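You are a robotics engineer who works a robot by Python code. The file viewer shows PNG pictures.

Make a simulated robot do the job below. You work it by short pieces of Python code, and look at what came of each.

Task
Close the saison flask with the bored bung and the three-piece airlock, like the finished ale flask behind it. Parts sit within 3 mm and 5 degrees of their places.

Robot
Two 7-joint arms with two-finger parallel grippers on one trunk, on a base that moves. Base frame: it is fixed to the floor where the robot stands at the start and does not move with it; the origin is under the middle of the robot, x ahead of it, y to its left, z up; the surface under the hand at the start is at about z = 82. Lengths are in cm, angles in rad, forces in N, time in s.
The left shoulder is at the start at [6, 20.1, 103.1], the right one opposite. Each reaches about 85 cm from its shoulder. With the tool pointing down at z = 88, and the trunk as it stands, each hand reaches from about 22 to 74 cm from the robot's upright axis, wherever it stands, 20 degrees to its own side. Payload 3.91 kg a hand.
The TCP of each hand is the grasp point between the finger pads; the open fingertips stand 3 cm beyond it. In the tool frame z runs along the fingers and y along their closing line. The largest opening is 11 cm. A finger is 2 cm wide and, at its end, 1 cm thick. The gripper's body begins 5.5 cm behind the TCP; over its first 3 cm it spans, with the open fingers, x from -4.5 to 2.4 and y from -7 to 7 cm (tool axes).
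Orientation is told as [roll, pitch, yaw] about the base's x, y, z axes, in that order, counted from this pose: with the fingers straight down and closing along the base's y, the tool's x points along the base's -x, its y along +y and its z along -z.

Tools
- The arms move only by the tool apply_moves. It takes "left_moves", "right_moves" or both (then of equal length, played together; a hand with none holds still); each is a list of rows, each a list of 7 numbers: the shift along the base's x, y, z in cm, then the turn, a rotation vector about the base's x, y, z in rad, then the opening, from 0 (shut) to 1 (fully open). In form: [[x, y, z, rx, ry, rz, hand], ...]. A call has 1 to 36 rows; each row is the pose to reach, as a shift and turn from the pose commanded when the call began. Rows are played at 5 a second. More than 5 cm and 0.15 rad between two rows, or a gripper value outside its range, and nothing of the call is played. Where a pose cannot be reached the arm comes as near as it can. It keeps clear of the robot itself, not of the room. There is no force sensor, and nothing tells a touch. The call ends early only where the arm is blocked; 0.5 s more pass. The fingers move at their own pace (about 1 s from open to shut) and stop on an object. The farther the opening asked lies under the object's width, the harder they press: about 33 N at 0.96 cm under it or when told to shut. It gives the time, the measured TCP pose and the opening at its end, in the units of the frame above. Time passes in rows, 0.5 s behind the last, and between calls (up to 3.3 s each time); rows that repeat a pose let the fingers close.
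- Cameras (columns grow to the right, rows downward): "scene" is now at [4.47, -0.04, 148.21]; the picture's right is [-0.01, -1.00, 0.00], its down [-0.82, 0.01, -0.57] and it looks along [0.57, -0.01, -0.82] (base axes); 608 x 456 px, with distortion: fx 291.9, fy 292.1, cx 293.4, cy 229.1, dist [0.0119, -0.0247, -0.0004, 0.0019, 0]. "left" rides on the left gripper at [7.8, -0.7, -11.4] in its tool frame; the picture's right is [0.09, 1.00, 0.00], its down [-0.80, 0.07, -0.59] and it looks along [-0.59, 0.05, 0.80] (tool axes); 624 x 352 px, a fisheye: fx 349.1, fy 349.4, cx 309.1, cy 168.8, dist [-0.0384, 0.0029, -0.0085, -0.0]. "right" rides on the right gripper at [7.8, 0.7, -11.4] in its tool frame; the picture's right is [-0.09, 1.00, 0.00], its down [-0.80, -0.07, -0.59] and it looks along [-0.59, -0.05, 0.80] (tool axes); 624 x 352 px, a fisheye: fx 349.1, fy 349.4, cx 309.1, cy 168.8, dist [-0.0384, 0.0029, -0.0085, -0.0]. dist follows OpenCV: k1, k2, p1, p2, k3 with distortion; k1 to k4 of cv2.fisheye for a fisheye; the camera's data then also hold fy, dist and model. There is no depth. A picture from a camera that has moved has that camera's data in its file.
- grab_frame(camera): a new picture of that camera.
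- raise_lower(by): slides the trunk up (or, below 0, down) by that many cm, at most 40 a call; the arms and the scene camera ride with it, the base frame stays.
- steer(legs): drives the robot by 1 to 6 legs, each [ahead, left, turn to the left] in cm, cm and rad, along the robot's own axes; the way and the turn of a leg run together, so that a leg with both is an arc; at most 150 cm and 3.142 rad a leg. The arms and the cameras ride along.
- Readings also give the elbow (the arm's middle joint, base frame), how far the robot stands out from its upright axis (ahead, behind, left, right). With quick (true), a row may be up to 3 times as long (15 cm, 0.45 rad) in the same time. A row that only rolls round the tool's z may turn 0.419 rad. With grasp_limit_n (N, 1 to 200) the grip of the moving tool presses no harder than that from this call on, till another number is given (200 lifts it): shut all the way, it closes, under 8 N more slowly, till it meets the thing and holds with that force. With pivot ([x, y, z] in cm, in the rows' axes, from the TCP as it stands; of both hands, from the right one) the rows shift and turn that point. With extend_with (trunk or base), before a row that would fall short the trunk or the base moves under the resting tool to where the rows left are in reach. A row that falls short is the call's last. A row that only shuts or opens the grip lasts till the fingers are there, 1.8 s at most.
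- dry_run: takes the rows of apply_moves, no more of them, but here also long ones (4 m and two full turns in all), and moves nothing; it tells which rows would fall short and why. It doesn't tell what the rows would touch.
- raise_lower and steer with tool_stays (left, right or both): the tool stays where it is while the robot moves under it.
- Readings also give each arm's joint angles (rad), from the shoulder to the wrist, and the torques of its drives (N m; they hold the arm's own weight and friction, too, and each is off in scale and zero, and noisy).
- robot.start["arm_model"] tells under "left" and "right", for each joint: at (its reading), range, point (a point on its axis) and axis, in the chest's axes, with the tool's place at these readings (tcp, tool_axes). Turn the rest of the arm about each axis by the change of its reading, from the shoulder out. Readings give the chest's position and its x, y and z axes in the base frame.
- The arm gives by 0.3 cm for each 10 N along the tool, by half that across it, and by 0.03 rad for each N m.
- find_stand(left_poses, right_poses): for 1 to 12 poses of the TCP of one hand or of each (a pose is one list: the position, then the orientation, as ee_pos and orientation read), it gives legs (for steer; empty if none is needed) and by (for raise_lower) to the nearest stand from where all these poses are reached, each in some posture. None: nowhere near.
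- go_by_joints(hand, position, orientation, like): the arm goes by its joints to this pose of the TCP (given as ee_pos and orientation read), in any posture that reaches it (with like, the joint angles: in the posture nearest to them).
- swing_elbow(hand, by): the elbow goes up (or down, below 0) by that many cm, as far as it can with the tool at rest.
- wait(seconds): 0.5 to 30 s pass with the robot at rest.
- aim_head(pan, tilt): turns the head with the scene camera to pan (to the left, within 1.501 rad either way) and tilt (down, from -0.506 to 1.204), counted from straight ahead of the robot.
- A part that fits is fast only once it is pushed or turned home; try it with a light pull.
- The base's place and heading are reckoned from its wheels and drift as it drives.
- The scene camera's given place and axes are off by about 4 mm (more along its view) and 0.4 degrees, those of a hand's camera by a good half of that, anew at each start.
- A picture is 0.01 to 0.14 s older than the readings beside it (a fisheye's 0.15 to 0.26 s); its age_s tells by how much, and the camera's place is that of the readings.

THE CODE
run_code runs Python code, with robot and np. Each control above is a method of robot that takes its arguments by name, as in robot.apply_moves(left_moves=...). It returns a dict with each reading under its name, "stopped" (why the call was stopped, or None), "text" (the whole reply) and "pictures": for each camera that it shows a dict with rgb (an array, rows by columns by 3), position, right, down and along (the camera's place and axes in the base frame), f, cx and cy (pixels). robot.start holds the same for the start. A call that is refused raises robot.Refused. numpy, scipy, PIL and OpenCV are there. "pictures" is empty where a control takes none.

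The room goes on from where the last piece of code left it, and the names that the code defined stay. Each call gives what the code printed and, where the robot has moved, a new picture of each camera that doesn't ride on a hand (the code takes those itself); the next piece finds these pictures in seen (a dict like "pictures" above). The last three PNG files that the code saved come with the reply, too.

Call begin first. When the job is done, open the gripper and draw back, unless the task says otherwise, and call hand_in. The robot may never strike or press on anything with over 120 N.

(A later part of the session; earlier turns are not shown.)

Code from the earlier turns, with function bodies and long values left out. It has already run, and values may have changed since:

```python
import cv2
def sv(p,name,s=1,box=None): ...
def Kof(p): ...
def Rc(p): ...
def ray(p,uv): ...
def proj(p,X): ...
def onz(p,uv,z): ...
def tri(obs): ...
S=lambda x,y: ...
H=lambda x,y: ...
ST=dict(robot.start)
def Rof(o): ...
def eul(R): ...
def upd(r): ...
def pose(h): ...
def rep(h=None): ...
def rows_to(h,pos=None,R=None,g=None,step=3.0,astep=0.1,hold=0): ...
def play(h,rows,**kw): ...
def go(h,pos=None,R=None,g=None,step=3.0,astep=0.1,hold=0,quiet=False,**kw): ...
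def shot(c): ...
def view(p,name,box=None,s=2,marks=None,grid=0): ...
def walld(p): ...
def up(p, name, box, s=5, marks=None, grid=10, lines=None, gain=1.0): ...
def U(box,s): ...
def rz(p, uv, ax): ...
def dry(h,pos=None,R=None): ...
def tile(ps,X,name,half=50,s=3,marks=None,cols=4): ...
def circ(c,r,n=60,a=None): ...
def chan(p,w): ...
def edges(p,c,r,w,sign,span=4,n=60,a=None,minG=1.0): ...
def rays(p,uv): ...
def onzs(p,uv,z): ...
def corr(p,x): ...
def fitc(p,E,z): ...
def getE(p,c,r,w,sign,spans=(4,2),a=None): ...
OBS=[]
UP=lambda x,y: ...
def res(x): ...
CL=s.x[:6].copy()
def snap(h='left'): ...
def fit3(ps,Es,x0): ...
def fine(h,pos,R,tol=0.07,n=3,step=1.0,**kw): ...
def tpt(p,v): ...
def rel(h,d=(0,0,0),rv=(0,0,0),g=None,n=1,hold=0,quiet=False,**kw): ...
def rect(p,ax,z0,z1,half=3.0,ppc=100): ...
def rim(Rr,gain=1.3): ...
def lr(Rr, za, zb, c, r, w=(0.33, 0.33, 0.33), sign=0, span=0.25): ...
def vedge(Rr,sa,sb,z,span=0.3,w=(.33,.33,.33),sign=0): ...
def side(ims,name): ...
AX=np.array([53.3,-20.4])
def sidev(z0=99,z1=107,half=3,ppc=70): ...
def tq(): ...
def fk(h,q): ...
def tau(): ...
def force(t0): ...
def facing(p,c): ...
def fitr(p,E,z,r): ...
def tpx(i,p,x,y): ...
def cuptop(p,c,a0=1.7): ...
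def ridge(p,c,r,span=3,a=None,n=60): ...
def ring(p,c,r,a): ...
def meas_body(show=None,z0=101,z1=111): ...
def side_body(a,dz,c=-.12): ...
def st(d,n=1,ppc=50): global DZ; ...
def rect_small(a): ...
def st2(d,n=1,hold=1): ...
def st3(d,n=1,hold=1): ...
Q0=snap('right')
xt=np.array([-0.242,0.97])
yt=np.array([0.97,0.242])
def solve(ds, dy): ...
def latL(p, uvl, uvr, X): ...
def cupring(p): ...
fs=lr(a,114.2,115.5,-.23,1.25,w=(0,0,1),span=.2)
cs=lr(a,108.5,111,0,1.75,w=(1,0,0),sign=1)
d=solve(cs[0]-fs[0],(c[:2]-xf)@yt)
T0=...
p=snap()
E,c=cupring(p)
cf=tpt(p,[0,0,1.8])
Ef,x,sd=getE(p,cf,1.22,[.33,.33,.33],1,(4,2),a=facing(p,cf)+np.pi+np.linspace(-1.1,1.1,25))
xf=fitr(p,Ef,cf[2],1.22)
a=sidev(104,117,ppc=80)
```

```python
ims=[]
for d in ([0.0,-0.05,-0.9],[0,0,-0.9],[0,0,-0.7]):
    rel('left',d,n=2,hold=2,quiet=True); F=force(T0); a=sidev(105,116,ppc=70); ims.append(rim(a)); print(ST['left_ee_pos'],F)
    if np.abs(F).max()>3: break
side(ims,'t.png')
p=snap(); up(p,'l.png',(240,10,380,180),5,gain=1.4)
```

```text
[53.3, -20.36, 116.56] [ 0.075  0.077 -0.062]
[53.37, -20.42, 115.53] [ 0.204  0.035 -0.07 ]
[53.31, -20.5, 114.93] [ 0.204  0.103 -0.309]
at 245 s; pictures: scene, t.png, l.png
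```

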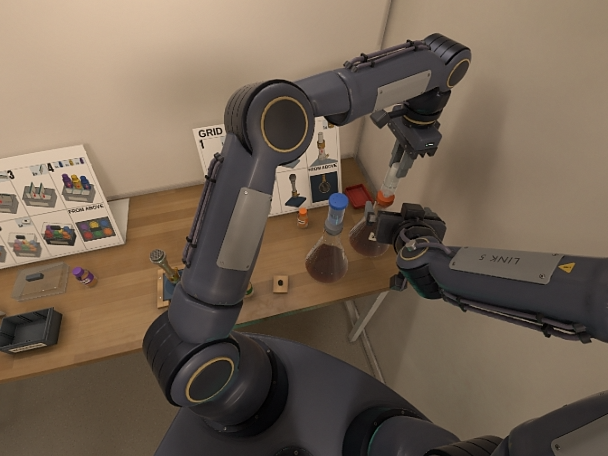

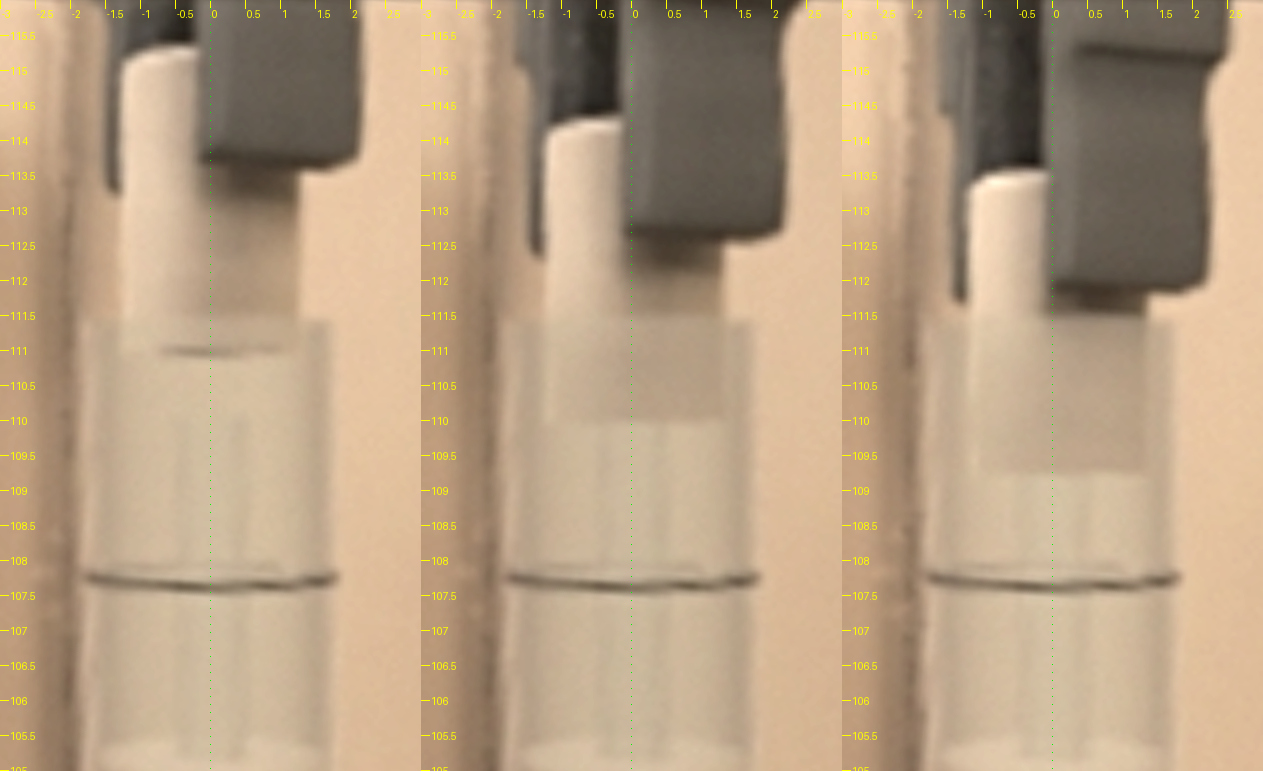

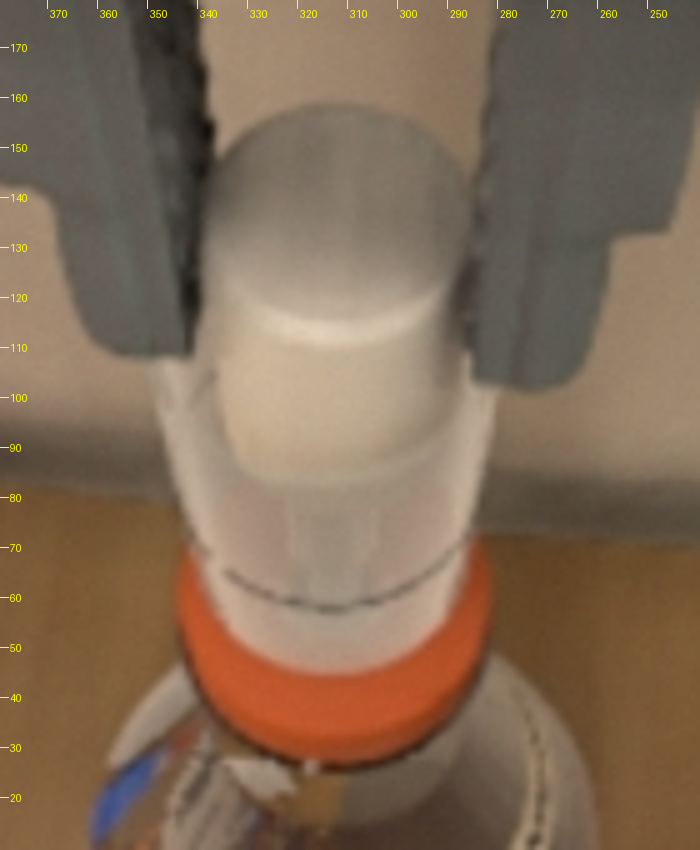

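```python
d=solve(-0.07,0.08); rel('left',[d[0],d[1],0],hold=3)
a=sidev(104,114,ppc=80); ims=[rim(a)]
rel('left',g=0.29,hold=6)
rel('left',[0,0,2.0],n=3,g=0.45,hold=1)
a=sidev(104,114,ppc=80); ims.append(rim(a,1.3)); side(ims,'t.png')
p=snap(); up(p,'l.png',(250,20,370,170),6,gain=1.4)
```

```text
left t 246.2 pos [53.34, -20.38, 114.8] ori [0.0, 0.0, -1.327] w 2.4 q [-0.363, 0.909, 0.243, 0.897, -0.49, 1.543, -0.305] elbow [36.75, 6.47, 136.57] stopped None
left t 248.2 pos [53.35, -20.35, 114.83] ori [-0.002, 0.002, -1.338] w 3.21 q [-0.361, 0.909, 0.244, 0.897, -0.49, 1.546, -0.314] elbow [36.75, 6.47, 136.57] stopped None
left t 249.2 pos [53.31, -20.35, 117.08] ori [-0.004, 0.002, -1.338] w 4.99 q [-0.377, 0.909, 0.244, 0.829, -0.487, 1.609, -0.332] elbow [36.82, 6.08, 136.52] stopped None
at 249 s; pictures: scene, t.png, l.png
```

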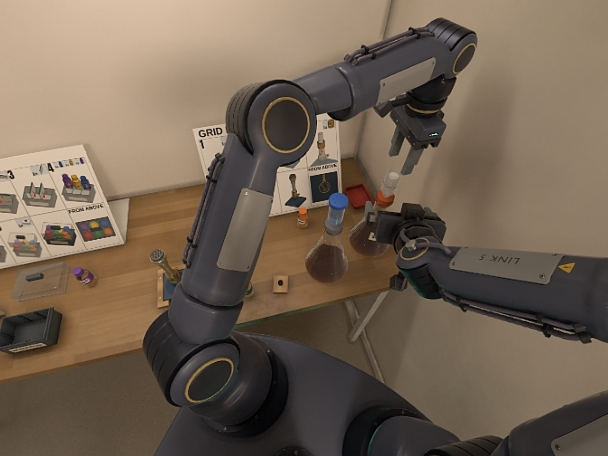

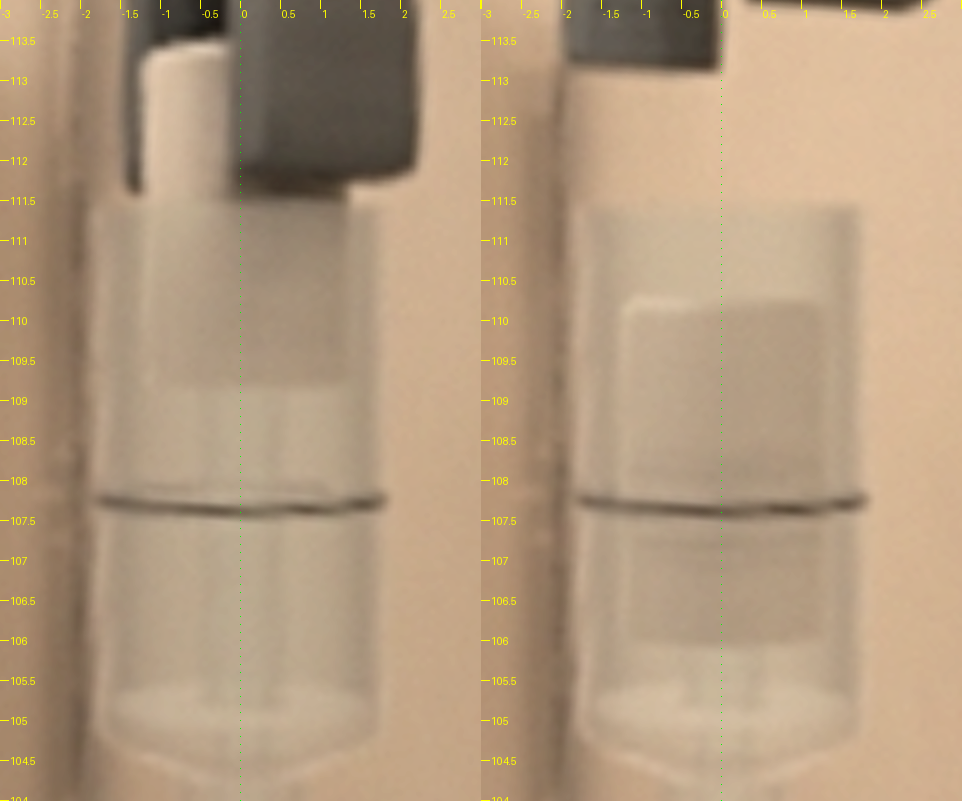

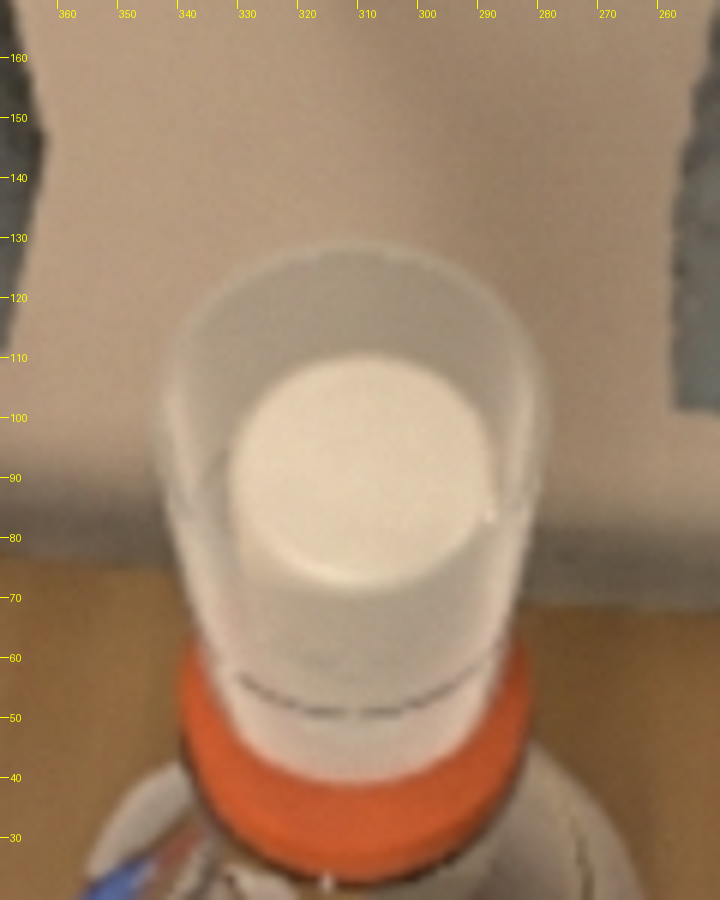

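```python
r=go('left',[53.5,-18,121],[0,0,-1.33],step=2,quiet=True)
r=go('left',[53,5,121],[0,0,-1.0],quiet=True)
r=go('left',[53.5,30,107],[0,0,0],g=0.5,quiet=True)
LID=np.array([53.93,32.01,83.4])
CG=[]
for pos in ([53.9,32,100],[53.9,32,94],[53.9,32,89.5]):
    r=go('left',pos,[0,0,0],step=1.5,hold=2); CG.append(snap())
Es=[]
for p in CG:
    E,x,sd=getE(p,LID,2.0,[1,-.5,0],-1,(5,3,2)); print(x,sd,len(E)); Es.append(E)
olds=[o for o in OBS if o[0]==1]
print(fit3(CG,Es,[*LID,2.0]))
LD=fit3(CG+[corr(o[1],CL) for o in olds],Es+[o[2] for o in olds],[*LID,2.0]); print(LD)
up(p,'l.png',(160,0,460,220),4,marks=np.r_[E,proj(p,circ([x[0],x[1],LID[2]-1.05],2.03,30))],gain=1.3)
```

```text
left t 258.0 pos [53.74, 32.02, 99.75] ori [-0.001, 0.003, 0.006] w 5.49 q [0.485, 0.353, -0.262, 1.751, -0.234, 0.831, -0.147] elbow [31.0, 28.76, 141.28] stopped None
left t 259.4 pos [53.83, 31.86, 94.08] ori [-0.001, -0.003, -0.006] w 5.49 q [0.531, 0.478, -0.258, 1.775, -0.218, 0.667, -0.166] elbow [34.43, 28.65, 139.15] stopped None
left t 260.8 pos [53.98, 32.01, 89.53] ori [0.008, 0.001, -0.004] w 5.49 q [0.564, 0.593, -0.26, 1.765, -0.213, 0.559, -0.168] elbow [37.62, 28.92, 136.35] stopped None
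[54.098 32.03   1.988] 0.016618336846255584 60
[54.15  32.026  2.002] 0.019912473812883854 59
[54.058 32.145  2.012] 0.02529255667908812 55
    (array([54.088, 32.029,  1.986]), 0.016598893484296325)
    (array([54.138, 32.024,  1.999]), 0.019883043806996098)
    (array([54.043, 32.143,  2.008]), 0.025245759939099124)
[54.097 32.049 83.433  1.993]
    (array([54.112, 32.031,  1.992]), 0.016647163487174668)
    (array([54.168, 32.028,  2.006]), 0.019956106827856975)
    (array([54.079, 32.148,  2.017]), 0.025361937671004434)
    (array([53.971, 32.025,  1.998]), 0.011710617995580248)
    (array([53.889, 32.063,  1.984]), 0.012046858337296396)
    (array([53.924, 32.009,  1.986]), 0.011419733694105297)
    (array([53.96 , 32.104,  2.002]), 0.014665733535432003)
    (array([53.996, 31.93 ,  1.999]), 0.011391478463889597)
[53.996 32.038 83.352  1.998]
at 261 s; pictures: scene, l.png
```

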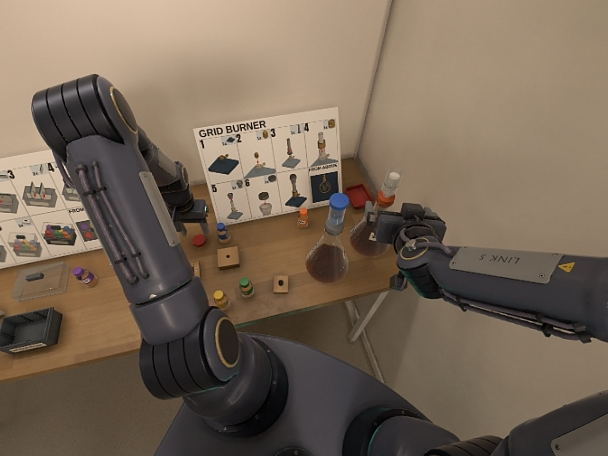

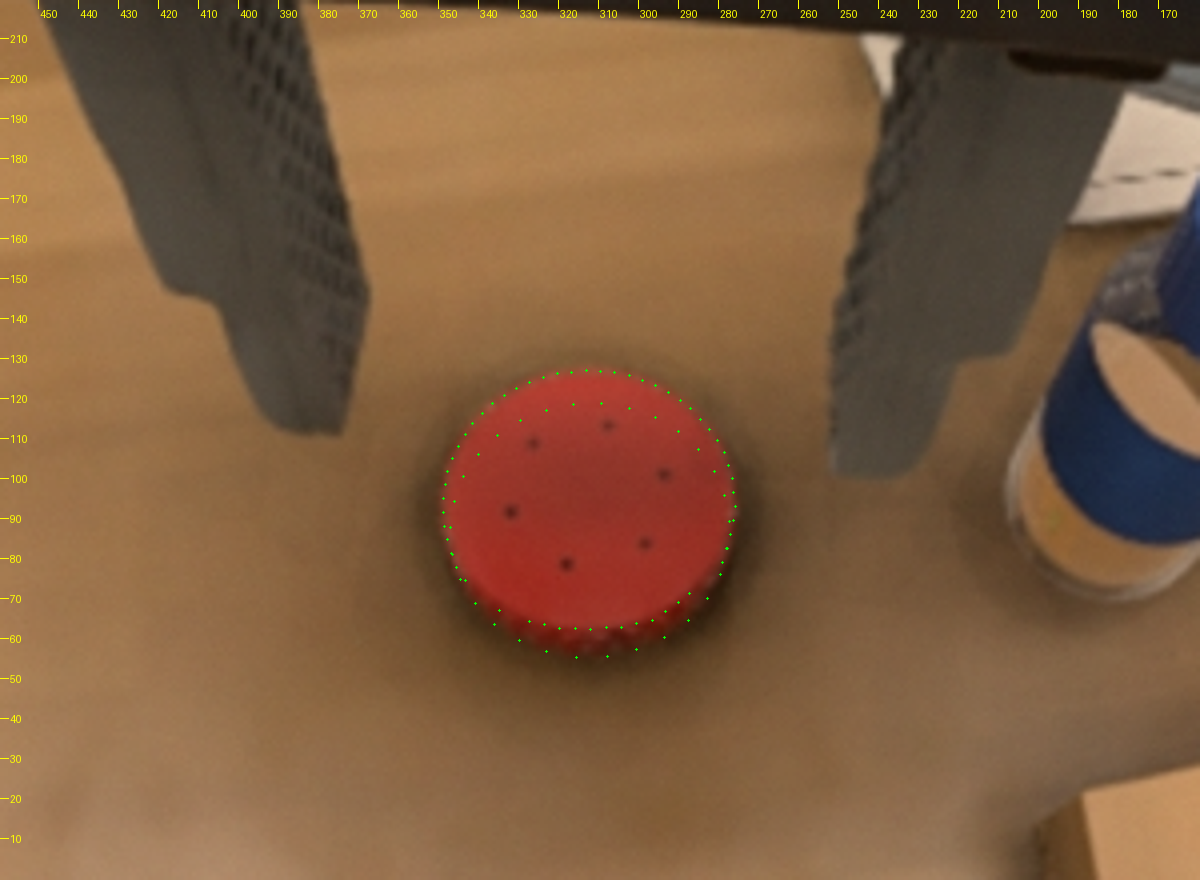

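```python
rel('left',[0.05,0.08,-2.9],n=5,hold=2); T0=tau()
for dz in (-0.5,-0.3,-0.2):
    rel('left',[0,0,dz],hold=2); F=force(T0); print(F)
    if F[2]>3: rel('left',[0,0,0.3],hold=1); break
p=snap(); E,x,sd=getE(p,[54.05,32.1,83.4],2.0,[1,-.5,0],-1,(5,3,2)); print(x,sd,p['Rt'].T@(np.r_[x[:2],83.4]-p['tcp']))
up(p,'l.png',(160,0,460,220),4,gain=1.3)
```

```text
left t 262.2 pos [53.99, 32.09, 86.6] ori [0.008, 0.001, -0.004] w 5.49 q [0.588, 0.665, -0.253, 1.749, -0.206, 0.501, -0.173] elbow [38.92, 29.35, 134.6] stopped None
left t 262.9 pos [54.23, 32.22, 86.21] ori [0.008, 0.001, -0.004] w 5.49 q [0.59, 0.677, -0.253, 1.742, -0.206, 0.494, -0.173] elbow [39.31, 29.05, 134.39] stopped None
[ 0.586  0.286 -1.324]
left t 263.6 pos [54.06, 32.08, 85.95] ori [0.008, 0.001, -0.004] w 5.49 q [0.593, 0.684, -0.251, 1.742, -0.206, 0.487, -0.173] elbow [39.64, 29.47, 134.17] stopped None
[ 0.551  0.164 -1.677]
left t 264.3 pos [54.23, 32.1, 85.8] ori [0.008, 0.001, -0.004] w 5.49 q [0.593, 0.689, -0.253, 1.742, -0.206, 0.482, -0.173] elbow [39.5, 29.5, 133.95] stopped None
[ 0.781  0.406 -1.678]
[54.048 32.127  1.986] 0.02384940327167045 [0.18  0.007 2.4  ]
at 264 s; pictures: scene, l.png
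```

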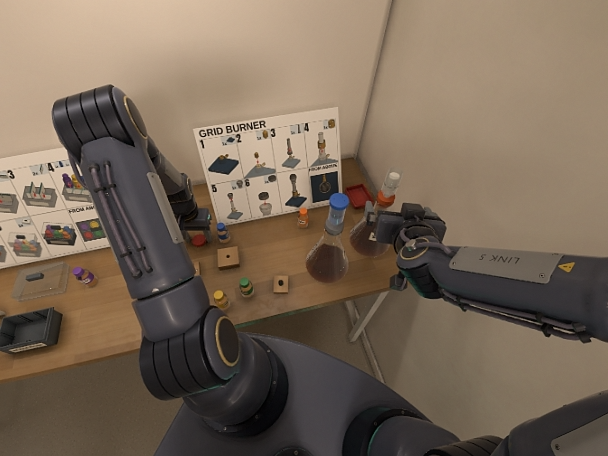

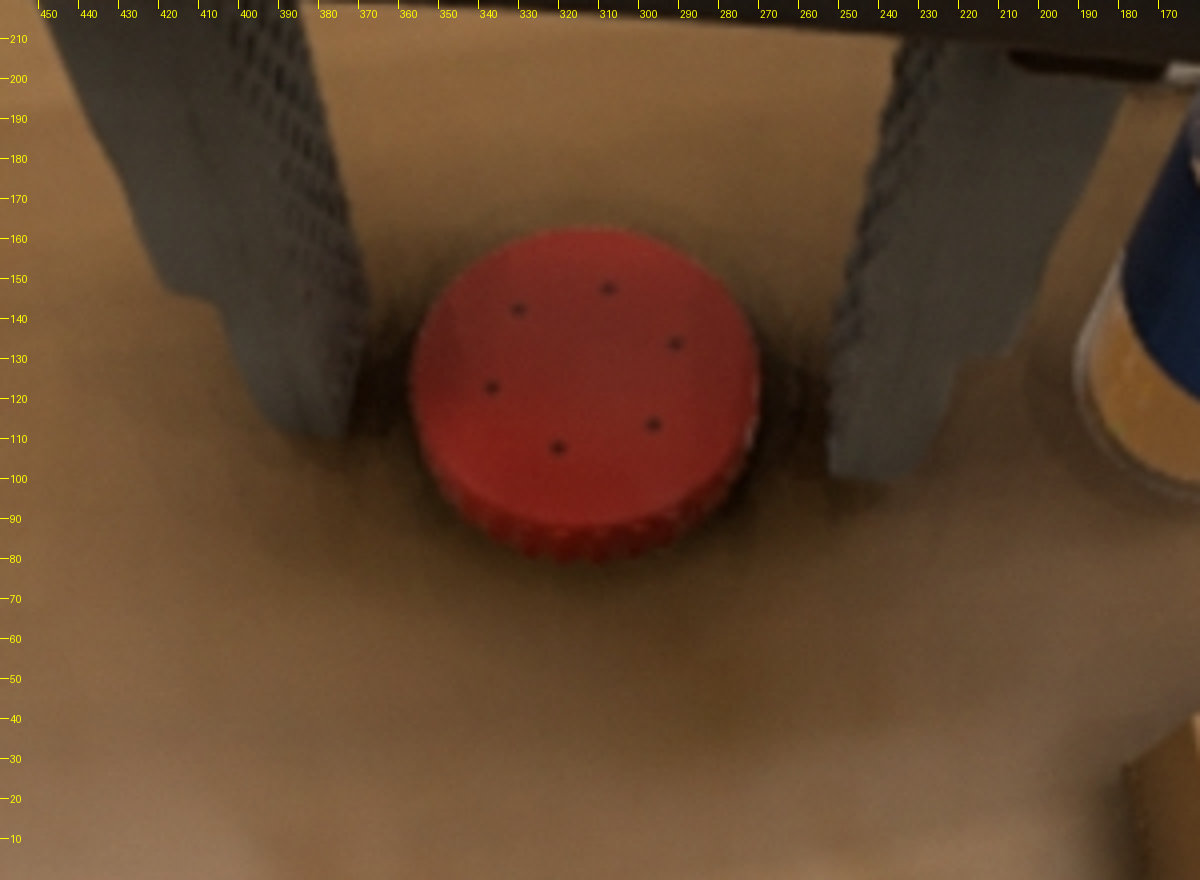

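```python
rel('left',[-0.05,0.06,-0.15],hold=2); F=force(T0); print(F)
if F[2]>2: rel('left',[0,0,0.25],hold=1)
rel('left',g=0.41,hold=1,quiet=True)
rel('left',g=0.0,hold=10,grasp_limit_n=22)
p=snap(); up(p,'l1.png',(220,40,400,200),4,gain=1.3)
rel('left',[0,0,3],n=5,hold=1)
p=snap(); up(p,'l2.png',(220,40,400,200),4,gain=1.3)
```

```text
left t 265.0 pos [54.18, 32.15, 85.55] ori [0.008, 0.001, -0.004] w 5.49 q [0.597, 0.693, -0.251, 1.738, -0.204, 0.48, -0.175] elbow [39.87, 29.58, 133.77] stopped None
[ 0.467  0.39  -0.43 ]
left t 269.1 pos [54.16, 32.17, 85.51] ori [0.003, 0.001, -0.004] w 3.96 q [0.602, 0.695, -0.248, 1.737, -0.202, 0.485, -0.178] elbow [39.87, 29.58, 133.77] stopped None
left t 270.7 pos [54.06, 32.03, 88.62] ori [0.003, 0.001, -0.004] w 3.96 q [0.574, 0.618, -0.255, 1.754, -0.208, 0.546, -0.175] elbow [37.66, 29.21, 135.81] stopped None
at 271 s; pictures: scene, l1.png, l2.png
```

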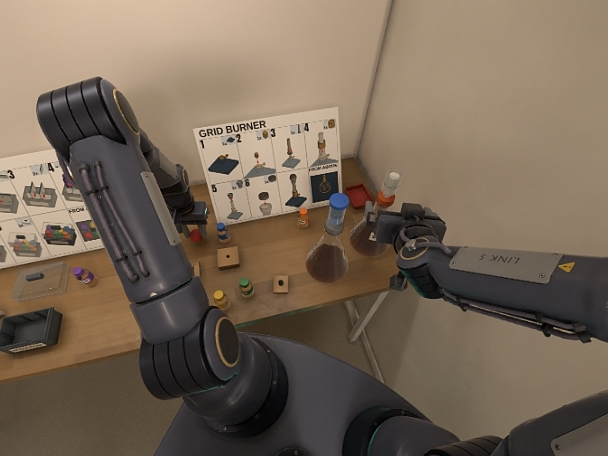

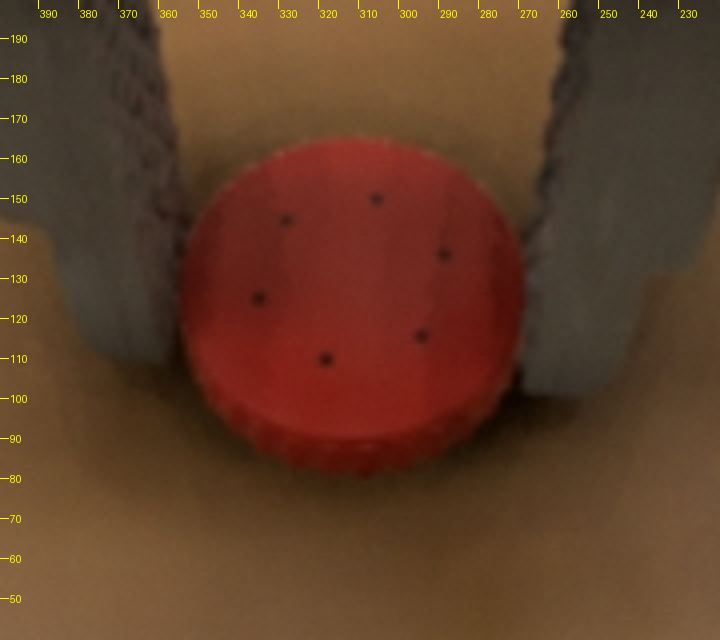

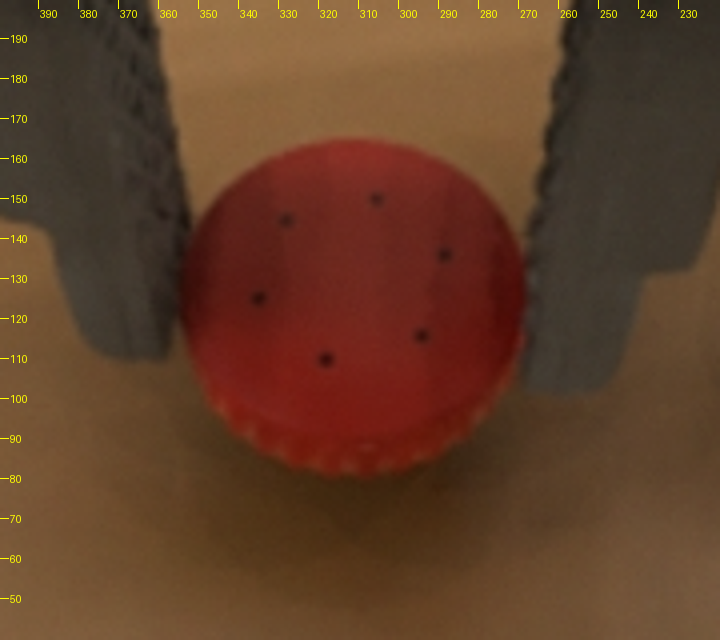

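```python
r=go('left',[53,31,106],[0,0,0],step=2,quiet=True)
r=go('left',[53.5,8,120],[0,0,-1.33],quiet=True)
r=go('left',[54,-10,120],[0,0,-1.33],quiet=True)
r=go('left',[53.3,-20.3,119.5],[0,0,-1.33],step=2,quiet=True)
r=go('left',[53.3,-20.3,117.2],[0,0,-1.33],step=1,hold=3); T4=[tau()]
p=snap(); up(p,'l.png',(240,10,380,180),5,gain=1.3)
a=sidev(106,116,ppc=100); rim(a).save('t.png')
```

```text
left t 282.6 pos [53.35, -20.32, 117.18] ori [0.0, -0.004, -1.335] w 3.96 q [-0.393, 0.897, 0.206, 0.838, -0.459, 1.599, -0.337] elbow [36.09, 6.33, 136.86] stopped None
at 283 s; pictures: scene, l.png, t.png
```

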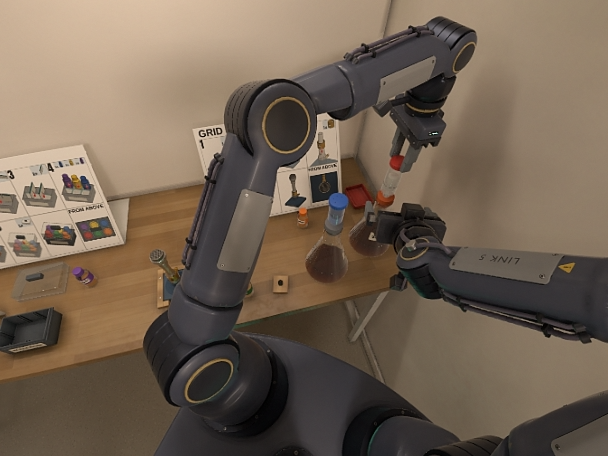

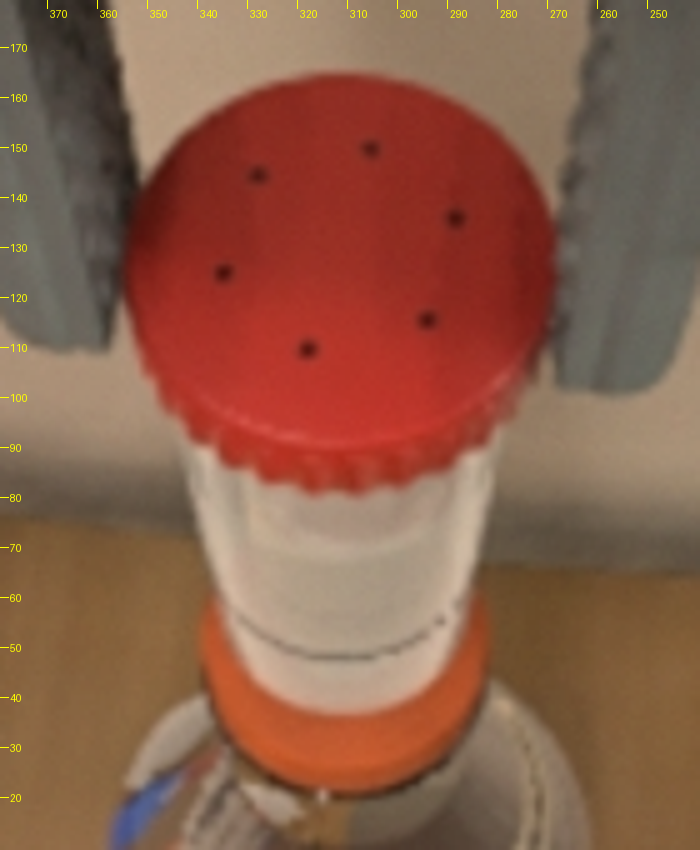

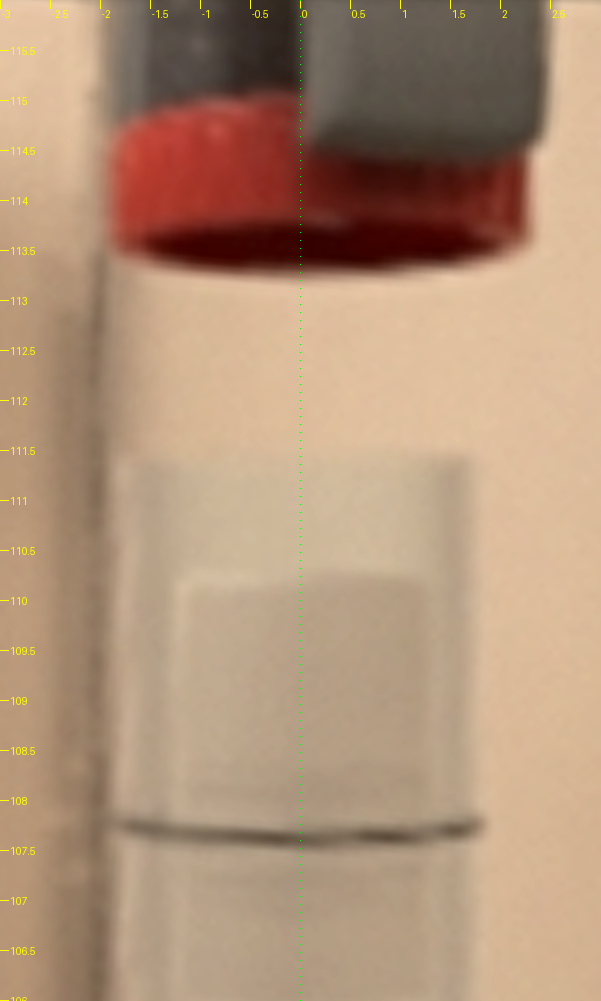

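```python
d=solve(-0.2,0.03); rel('left',[d[0],d[1],-1.6],n=3,hold=3); T4.append(tau())
def lidmeas(zl,name='t.png'):
    a=sidev(106,116,ppc=100); p=snap(); b=rect(p,AX,102,118,ppc=60)
    print('side lid',lr(a,zl+.05,zl+.35,0,2.08,w=(0,1,0),sign=1,span=.3),'cup',lr(a,109,min(111.2,zl-.2),0,1.77,w=(1,0,-.5),sign=1,span=.15),lr(a,109,min(111.2,zl-.2),0,1.77,w=(1,0,0),sign=1,span=.15),'line',lr(a,107.68,107.82,0,1.82,sign=1,span=.15),'lid bottom',vedge(a,-1.9,-1.7,zl,.4,w=(0,1,0),sign=1))
    zt=p['tcp'][2]-2.5
    print('left lid',lr(b,zt-.2,zt+.2,0,2.0,w=(1,-1,0),sign=-1,span=.4),'cup',lr(b,107,108.6,0,1.75,w=(0,0,1),sign=-1,span=.3),'bung',lr(b,103.2,103.8,0,2.13,w=(1,-1,0),sign=-1,span=.4),b['rt'])
    side([rim(a),rim(b,1.4)],name); return a,p
a,p=lidmeas(111.95)
```

```text
left t 283.9 pos [53.23, -20.06, 115.52] ori [0.0, -0.004, -1.335] w 3.96 q [-0.379, 0.892, 0.204, 0.895, -0.459, 1.548, -0.328] elbow [36.24, 6.66, 137.04] stopped None
side lid (np.float64(0.015), np.float64(4.17)) cup (np.float64(0.055), np.float64(3.35)) (np.float64(0.055), np.float64(3.35)) line (np.float64(0.045), np.float64(3.59)) lid bottom 111.82
left lid (np.float64(0.008), np.float64(4.017)) cup (np.float64(0.025), np.float64(3.583)) bung (np.float64(0.042), np.float64(4.283)) [-0.943 -0.334]
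at 284 s; pictures: scene, t.png
```

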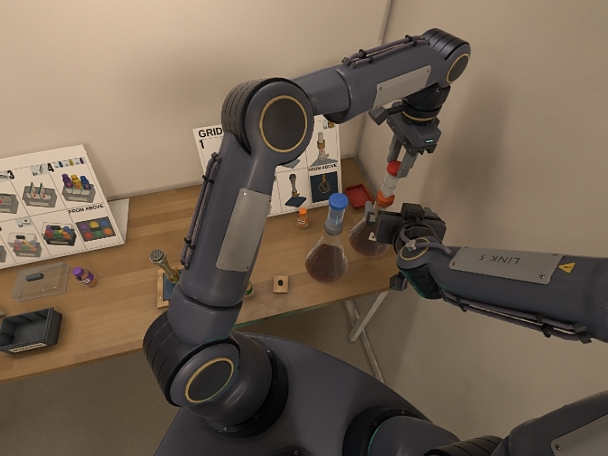

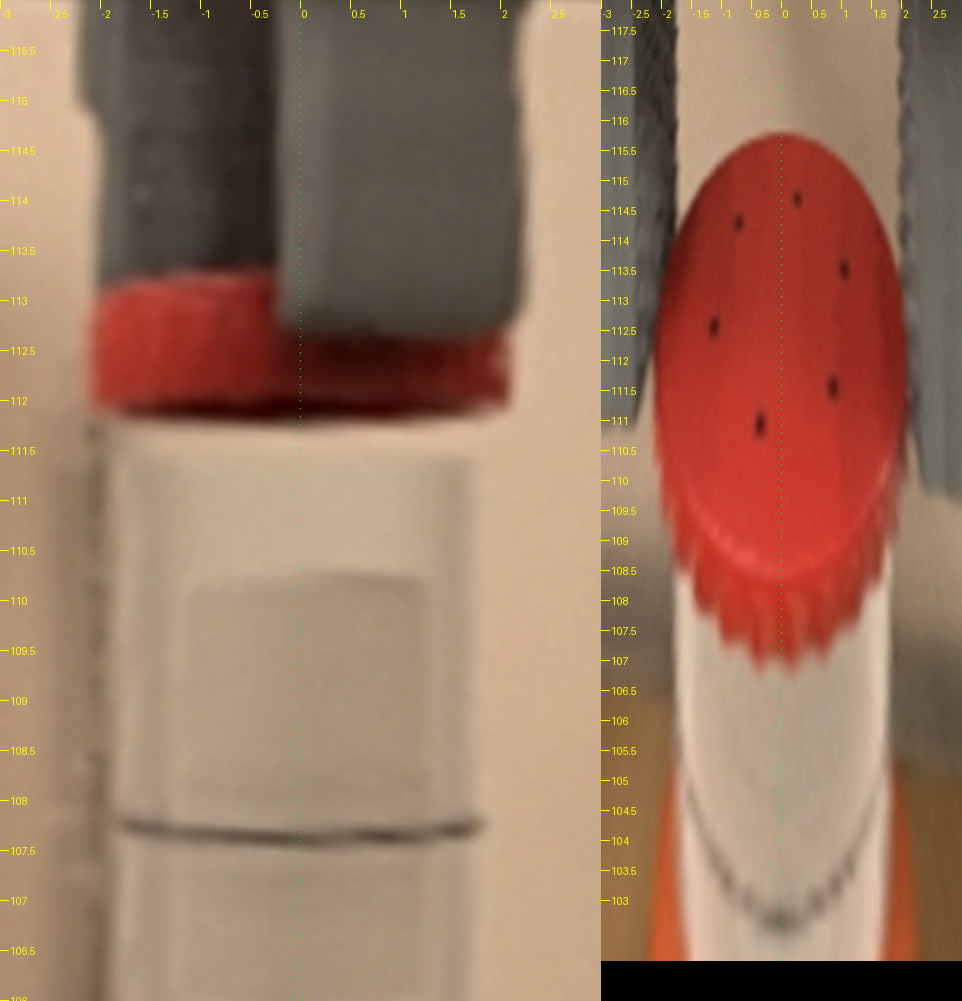

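```python
T0=np.mean(T4[1:],0); ims=[]
def st4(d,n=1,hold=2):
    rel('left',d,n=n,hold=hold,quiet=True); F=force(T0); a=sidev(99,115,ppc=100); ims.append(rim(dict(im=cv2.resize(a['im'],None,fx=.5,fy=.5,interpolation=cv2.INTER_AREA),s=a['s'],z=a['z'],ppc=50)))
    zb=vedge(a,-1.5,1.0,111.1,1.0,w=(0,1,0),sign=1); zl=vedge(a,-1,1,107.65,.4,sign=1)
    print(np.round(d,3),'pos',ST['left_ee_pos'],'F',F,'lid bot',zb,'lid s',lr(a,zb+.15,zb+.4,0,2.08,w=(0,1,0),sign=1,span=.3)[0],'cup s',lr(a,108.3,110,0,1.75,w=(1,0,0),sign=1,span=.2)[0],'line',zl,'bung s',lr(a,101.9,102.6,0,2.15,sign=1)[0],'bung bot',vedge(a,-1,1,99.4,.45,w=(0,1,0),sign=1))
    return F,zb
for d in ([-0.01,-0.01,-0.35],[0,0,-0.25],[0,0,-0.25],[0,0,-0.25],[0,0,-0.2]):
    F,zb=st4(d)
    if F[2]>4 or np.hypot(*F[:2])>2: break
side(ims[-4:],'t.png')
```

```text
[-0.01 -0.01 -0.35] pos [53.25, -20.24, 115.15] F [ 0.153 -0.294 -0.11 ] lid bot 111.47 lid s 0.11 cup s 0.025 line 107.55 bung s 0.035 bung bot 99.64
[ 0.    0.   -0.25] pos [53.21, -20.13, 115.12] F [0.47  0.318 0.256] lid bot 111.4 lid s 0.07 cup s 0.045 line 107.53 bung s 0.05 bung bot 99.64
[ 0.    0.   -0.25] pos [53.3, -20.18, 114.85] F [0.255 0.548 0.546] lid bot 111.15 lid s 0.105 cup s 0.09 line 107.54 bung s 0.065 bung bot 99.64
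[ 0.    0.   -0.25] pos [53.23, -20.31, 114.5] F [1.393 1.282 0.572] lid bot 110.86 lid s 0.12 cup s 0.085 line 107.54 bung s 0.06 bung bot 99.64
[ 0.   0.  -0.2] pos [53.23, -20.08, 114.27] F [0.707 0.493 0.105] lid bot 110.52 lid s 0.075 cup s 0.075 line 107.55 bung s 0.055 bung bot 99.64
at 288 s; pictures: scene, t.png
```

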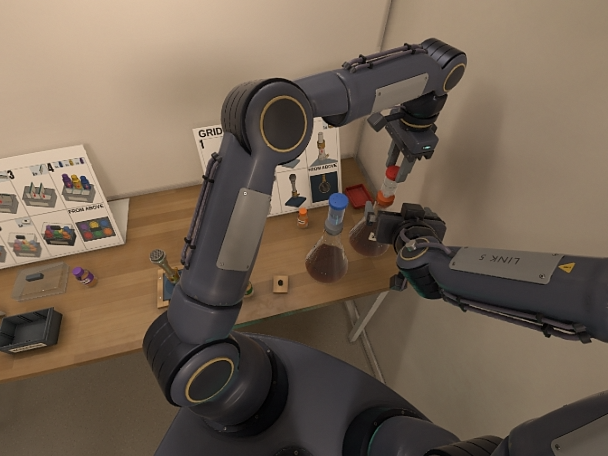

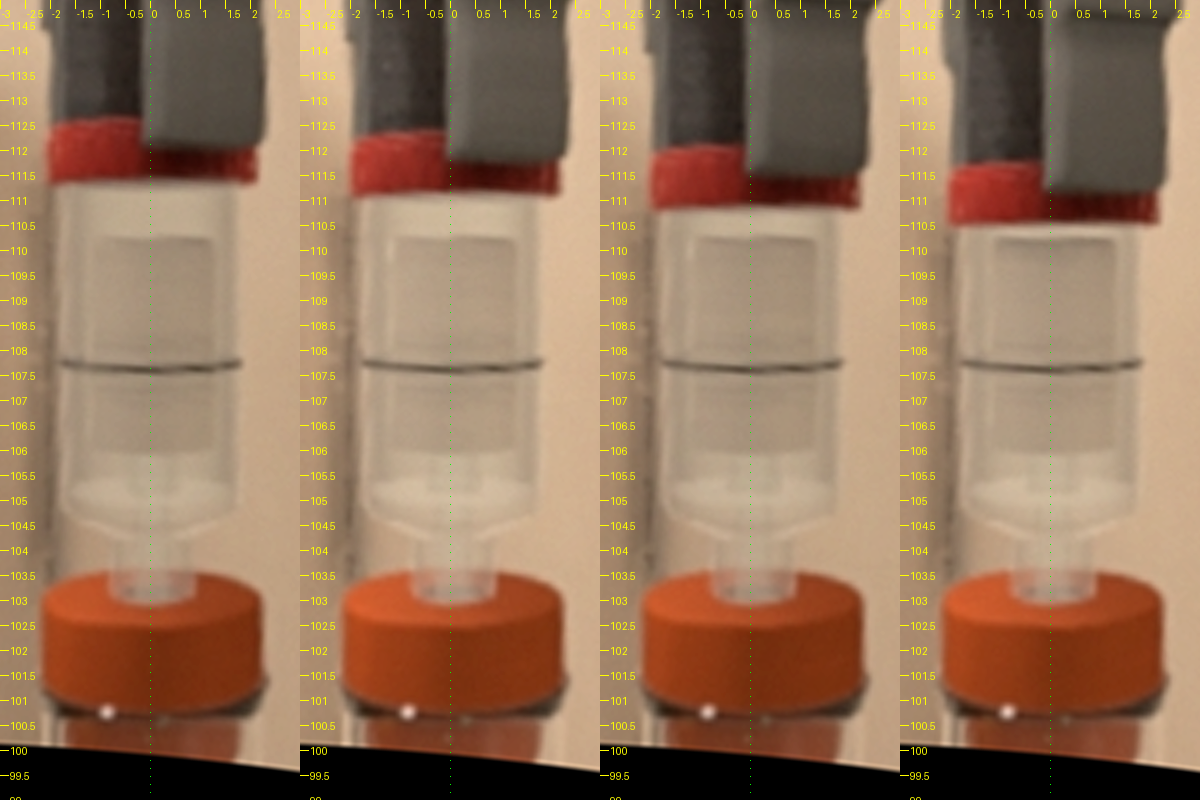

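```python
ims=[]
for i in range(10):
    d=np.clip(F[:2]*0.02,-.04,.04)
    F,zb=st4([float(d[0]),float(d[1]),-0.13])
    if F[2]>15 or np.hypot(*F[:2])>3.5: break
side(ims[-4:],'t.png')
```

```text
[ 0.014  0.01  -0.13 ] pos [53.24, -20.11, 114.26] F [0.363 1.182 2.028] lid bot 110.5 lid s 0.11 cup s 0.09 line 107.53 bung s 0.065 bung bot 99.64
[ 0.007  0.024 -0.13 ] pos [53.28, -20.08, 114.25] F [-0.923  0.859  6.191] lid bot 110.49 lid s 0.06 cup s 0.055 line 107.53 bung s 0.05 bung bot 99.64
[-0.018  0.017 -0.13 ] pos [53.27, -20.08, 114.24] F [0.203 0.589 8.636] lid bot 110.49 lid s 0.05 cup s 0.065 line 107.53 bung s 0.05 bung bot 99.64
[ 0.004  0.012 -0.13 ] pos [53.27, -20.08, 114.24] F [ 0.259  0.991 13.598] lid bot 110.49 lid s 0.065 cup s 0.065 line 107.53 bung s 0.055 bung bot 99.64
[ 0.005  0.02  -0.13 ] pos [53.22, -20.1, 114.14] F [-1.19   1.353 14.608] lid bot 110.48 lid s 0.09 cup s 0.075 line 107.52 bung s 0.06 bung bot 99.64
[-0.024  0.027 -0.13 ] pos [53.19, -20.07, 114.11] F [ 0.204 -0.191 16.234] lid bot 110.48 lid s 0.03 cup s 0.035 line 107.52 bung s 0.05 bung bot 99.64
at 292 s; pictures: scene, t.png
```

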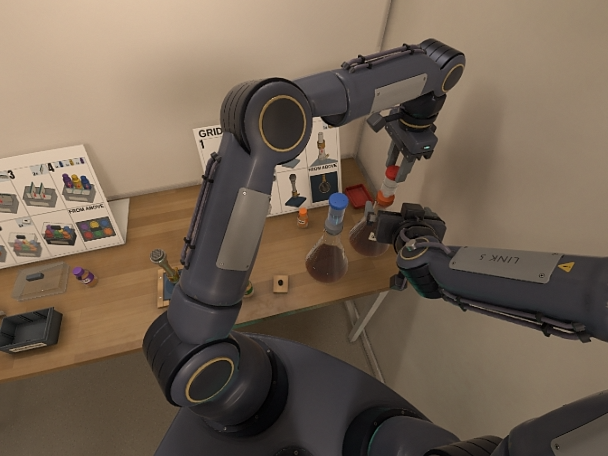

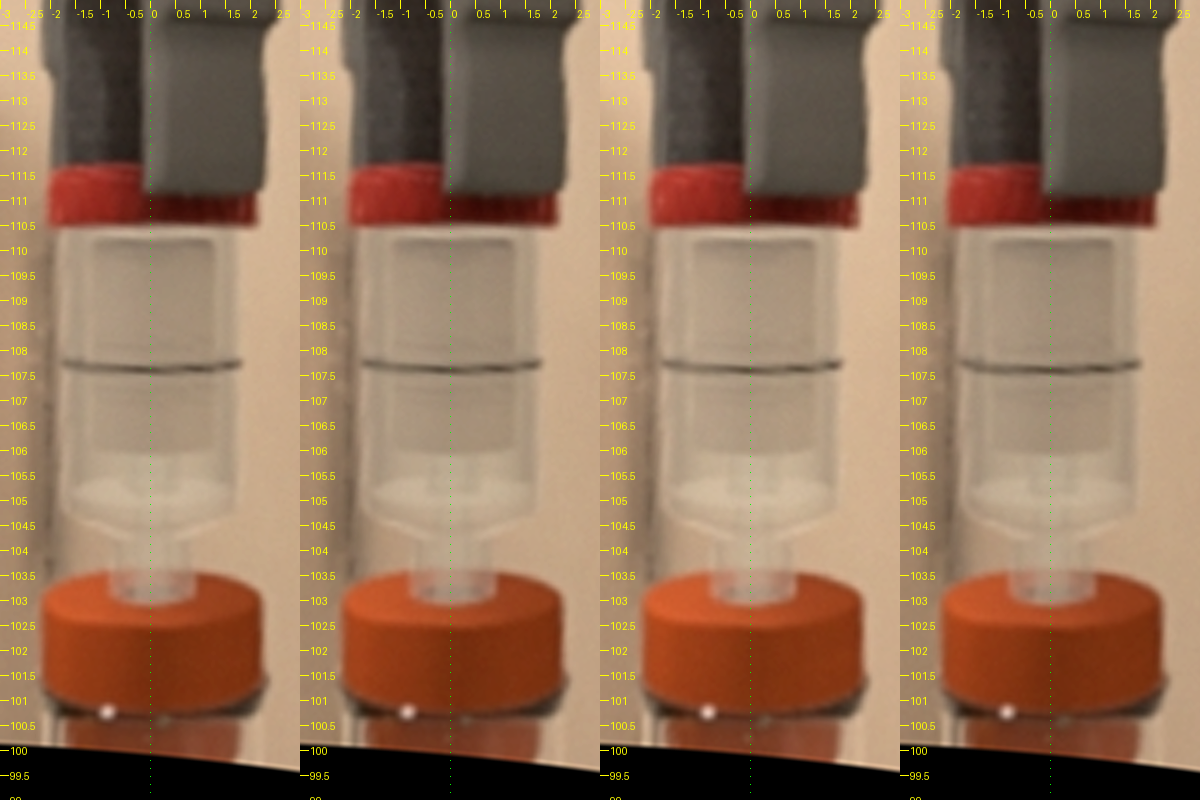

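```python
ims=[]
for i in range(14):
    d=np.clip(F[:2]*0.02,-.04,.04)
    F,zb=st4([float(d[0]),float(d[1]),0.18 if F[2]>6 else 0.08])
    if F[2]<-2.8 or zb>110.6: break
F,zb=st4([0,0,0])
side(ims[-4:],'t.png')
```

```text
[ 0.004 -0.004  0.18 ] pos [53.18, -20.06, 114.11] F [ 0.832 -1.014 12.529] lid bot 110.51 lid s 0.01 cup s 0.01 line 107.54 bung s 0.02 bung bot 99.64
[ 0.017 -0.02   0.18 ] pos [53.18, -20.05, 114.11] F [ 0.786 -1.334 10.614] lid bot 110.5 lid s 0.005 cup s 0.025 line 107.53 bung s 0.025 bung bot 99.64
[ 0.016 -0.027  0.18 ] pos [53.26, -20.07, 114.14] F [-0.415  0.145  4.758] lid bot 110.52 lid s 0.01 cup s 0.02 line 107.54 bung s 0.02 bung bot 99.64
[-0.008  0.003  0.08 ] pos [53.24, -20.05, 114.14] F [ 0.654 -0.445  4.414] lid bot 110.52 lid s 0.01 cup s 0.015 line 107.53 bung s 0.02 bung bot 99.64
[ 0.013 -0.009  0.08 ] pos [53.24, -20.06, 114.14] F [ 0.87  -0.52   2.491] lid bot 110.53 lid s 0.025 cup s 0.04 line 107.55 bung s 0.04 bung bot 99.64
[ 0.017 -0.01   0.08 ] pos [53.3, -20.07, 114.36] F [ 0.948 -0.283 -0.088] lid bot 110.53 lid s 0.01 cup s 0.02 line 107.54 bung s 0.03 bung bot 99.64
[ 0.019 -0.006  0.08 ] pos [53.31, -20.1, 114.39] F [ 0.275  0.183 -0.112] lid bot 110.59 lid s 0.02 cup s 0.045 line 107.6 bung s 0.055 bung bot 99.64
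[0.005 0.004 0.08 ] pos [53.4, -20.11, 114.26] F [-0.049  0.174 -0.174] lid bot 110.75 lid s -0.045 cup s -0.01 line 107.78 bung s -0.015 bung bot 99.64
[0 0 0] pos [53.4, -20.12, 114.27] F [0.214 0.03  0.027] lid bot 110.71 lid s -0.045 cup s -0.02 line 107.71 bung s -0.025 bung bot 99.64
at 299 s; pictures: scene, t.png
```

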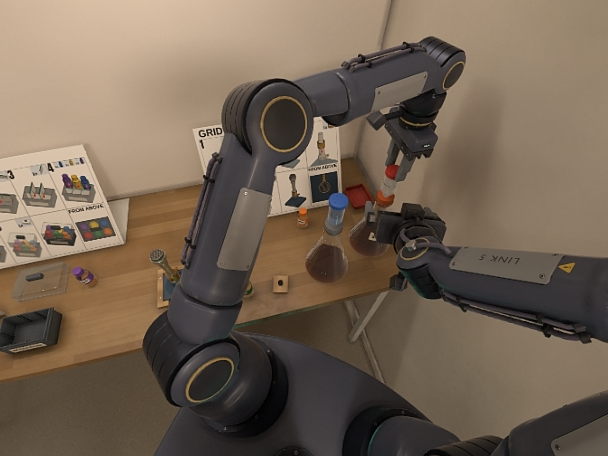

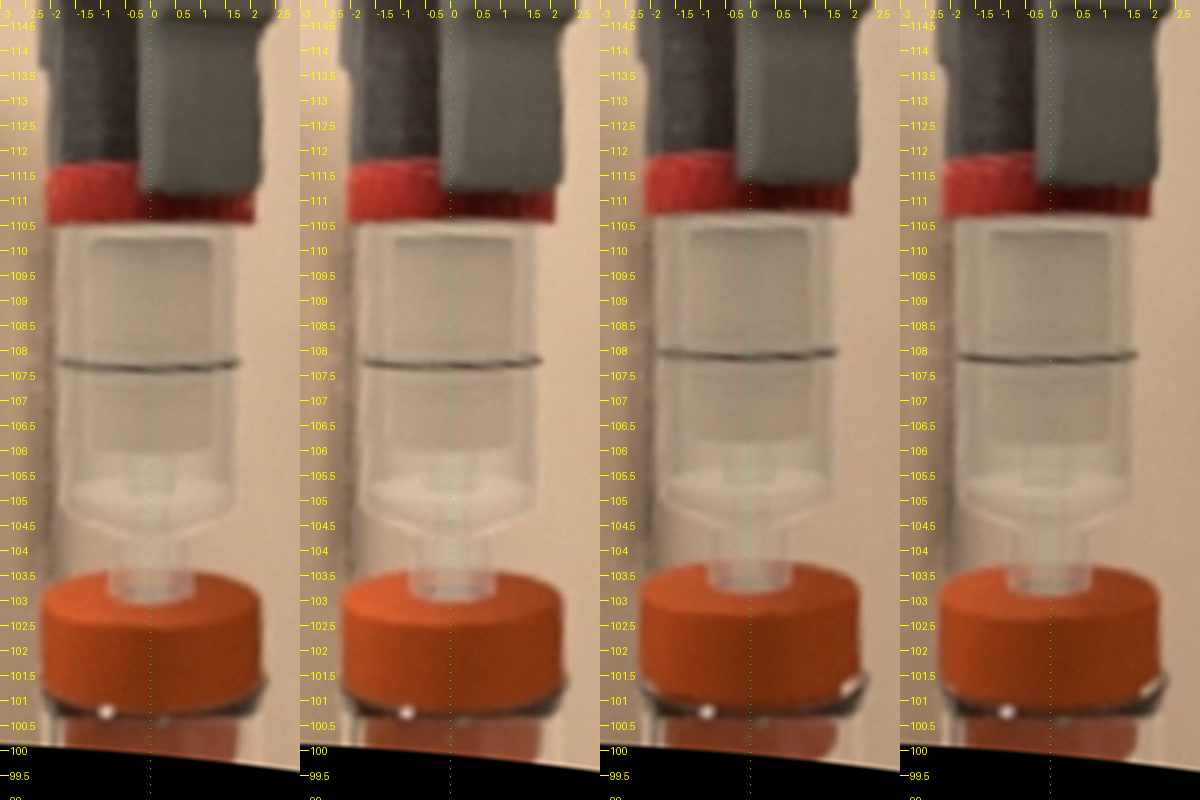

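```python
ims=[]
for i in range(6):
    F,zb=st4([0,0,-0.1])
    if F[2]>1.5: break
rel('left',g=0.55,hold=4,quiet=True)
F,zb=st4([0,0,2.5],3)
r=go('left',[53.5,-19,123],[0,0,-1.33],step=2,quiet=True)
r=go('left',[54,-9,120],[0,0,-1.33],step=2,hold=1)
p=snap(); up(p,'l.png',(100,60,380,220),4,gain=1.2)
side(ims[-2:],'t.png')
dry('right',[51.2,-20,105.7],[0,-1.05,-0.15])
```

```text
[ 0.   0.  -0.1] pos [53.4, -20.12, 114.27] F [ 0.056 -0.052  0.067] lid bot 110.7 lid s -0.05 cup s -0.015 line 107.71 bung s -0.025 bung bot 99.64
[ 0.   0.  -0.1] pos [53.47, -20.02, 114.23] F [ 0.022 -0.117  1.553] lid bot 110.54 lid s 0.04 cup s 0.05 line 107.56 bung s 0.065 bung bot 99.64
[0.  0.  2.5] pos [53.43, -20.15, 116.56] F [ 0.403 -0.331 -0.459] lid bot 110.5 lid s 0.04 cup s 0.07 line 107.52 bung s 0.065 bung bot 99.64
left t 305.8 pos [54.12, -8.78, 120.09] ori [-0.001, -0.004, -1.324] w 6.05 q [-0.243, 0.604, 0.187, 1.143, -0.424, 1.546, -0.449] elbow [33.79, 15.37, 141.37] stopped None
[51.2, -20, 105.7] [0, -1.05, -0.15] every row is in reach
at 306 s; pictures: scene, l.png, t.png
```

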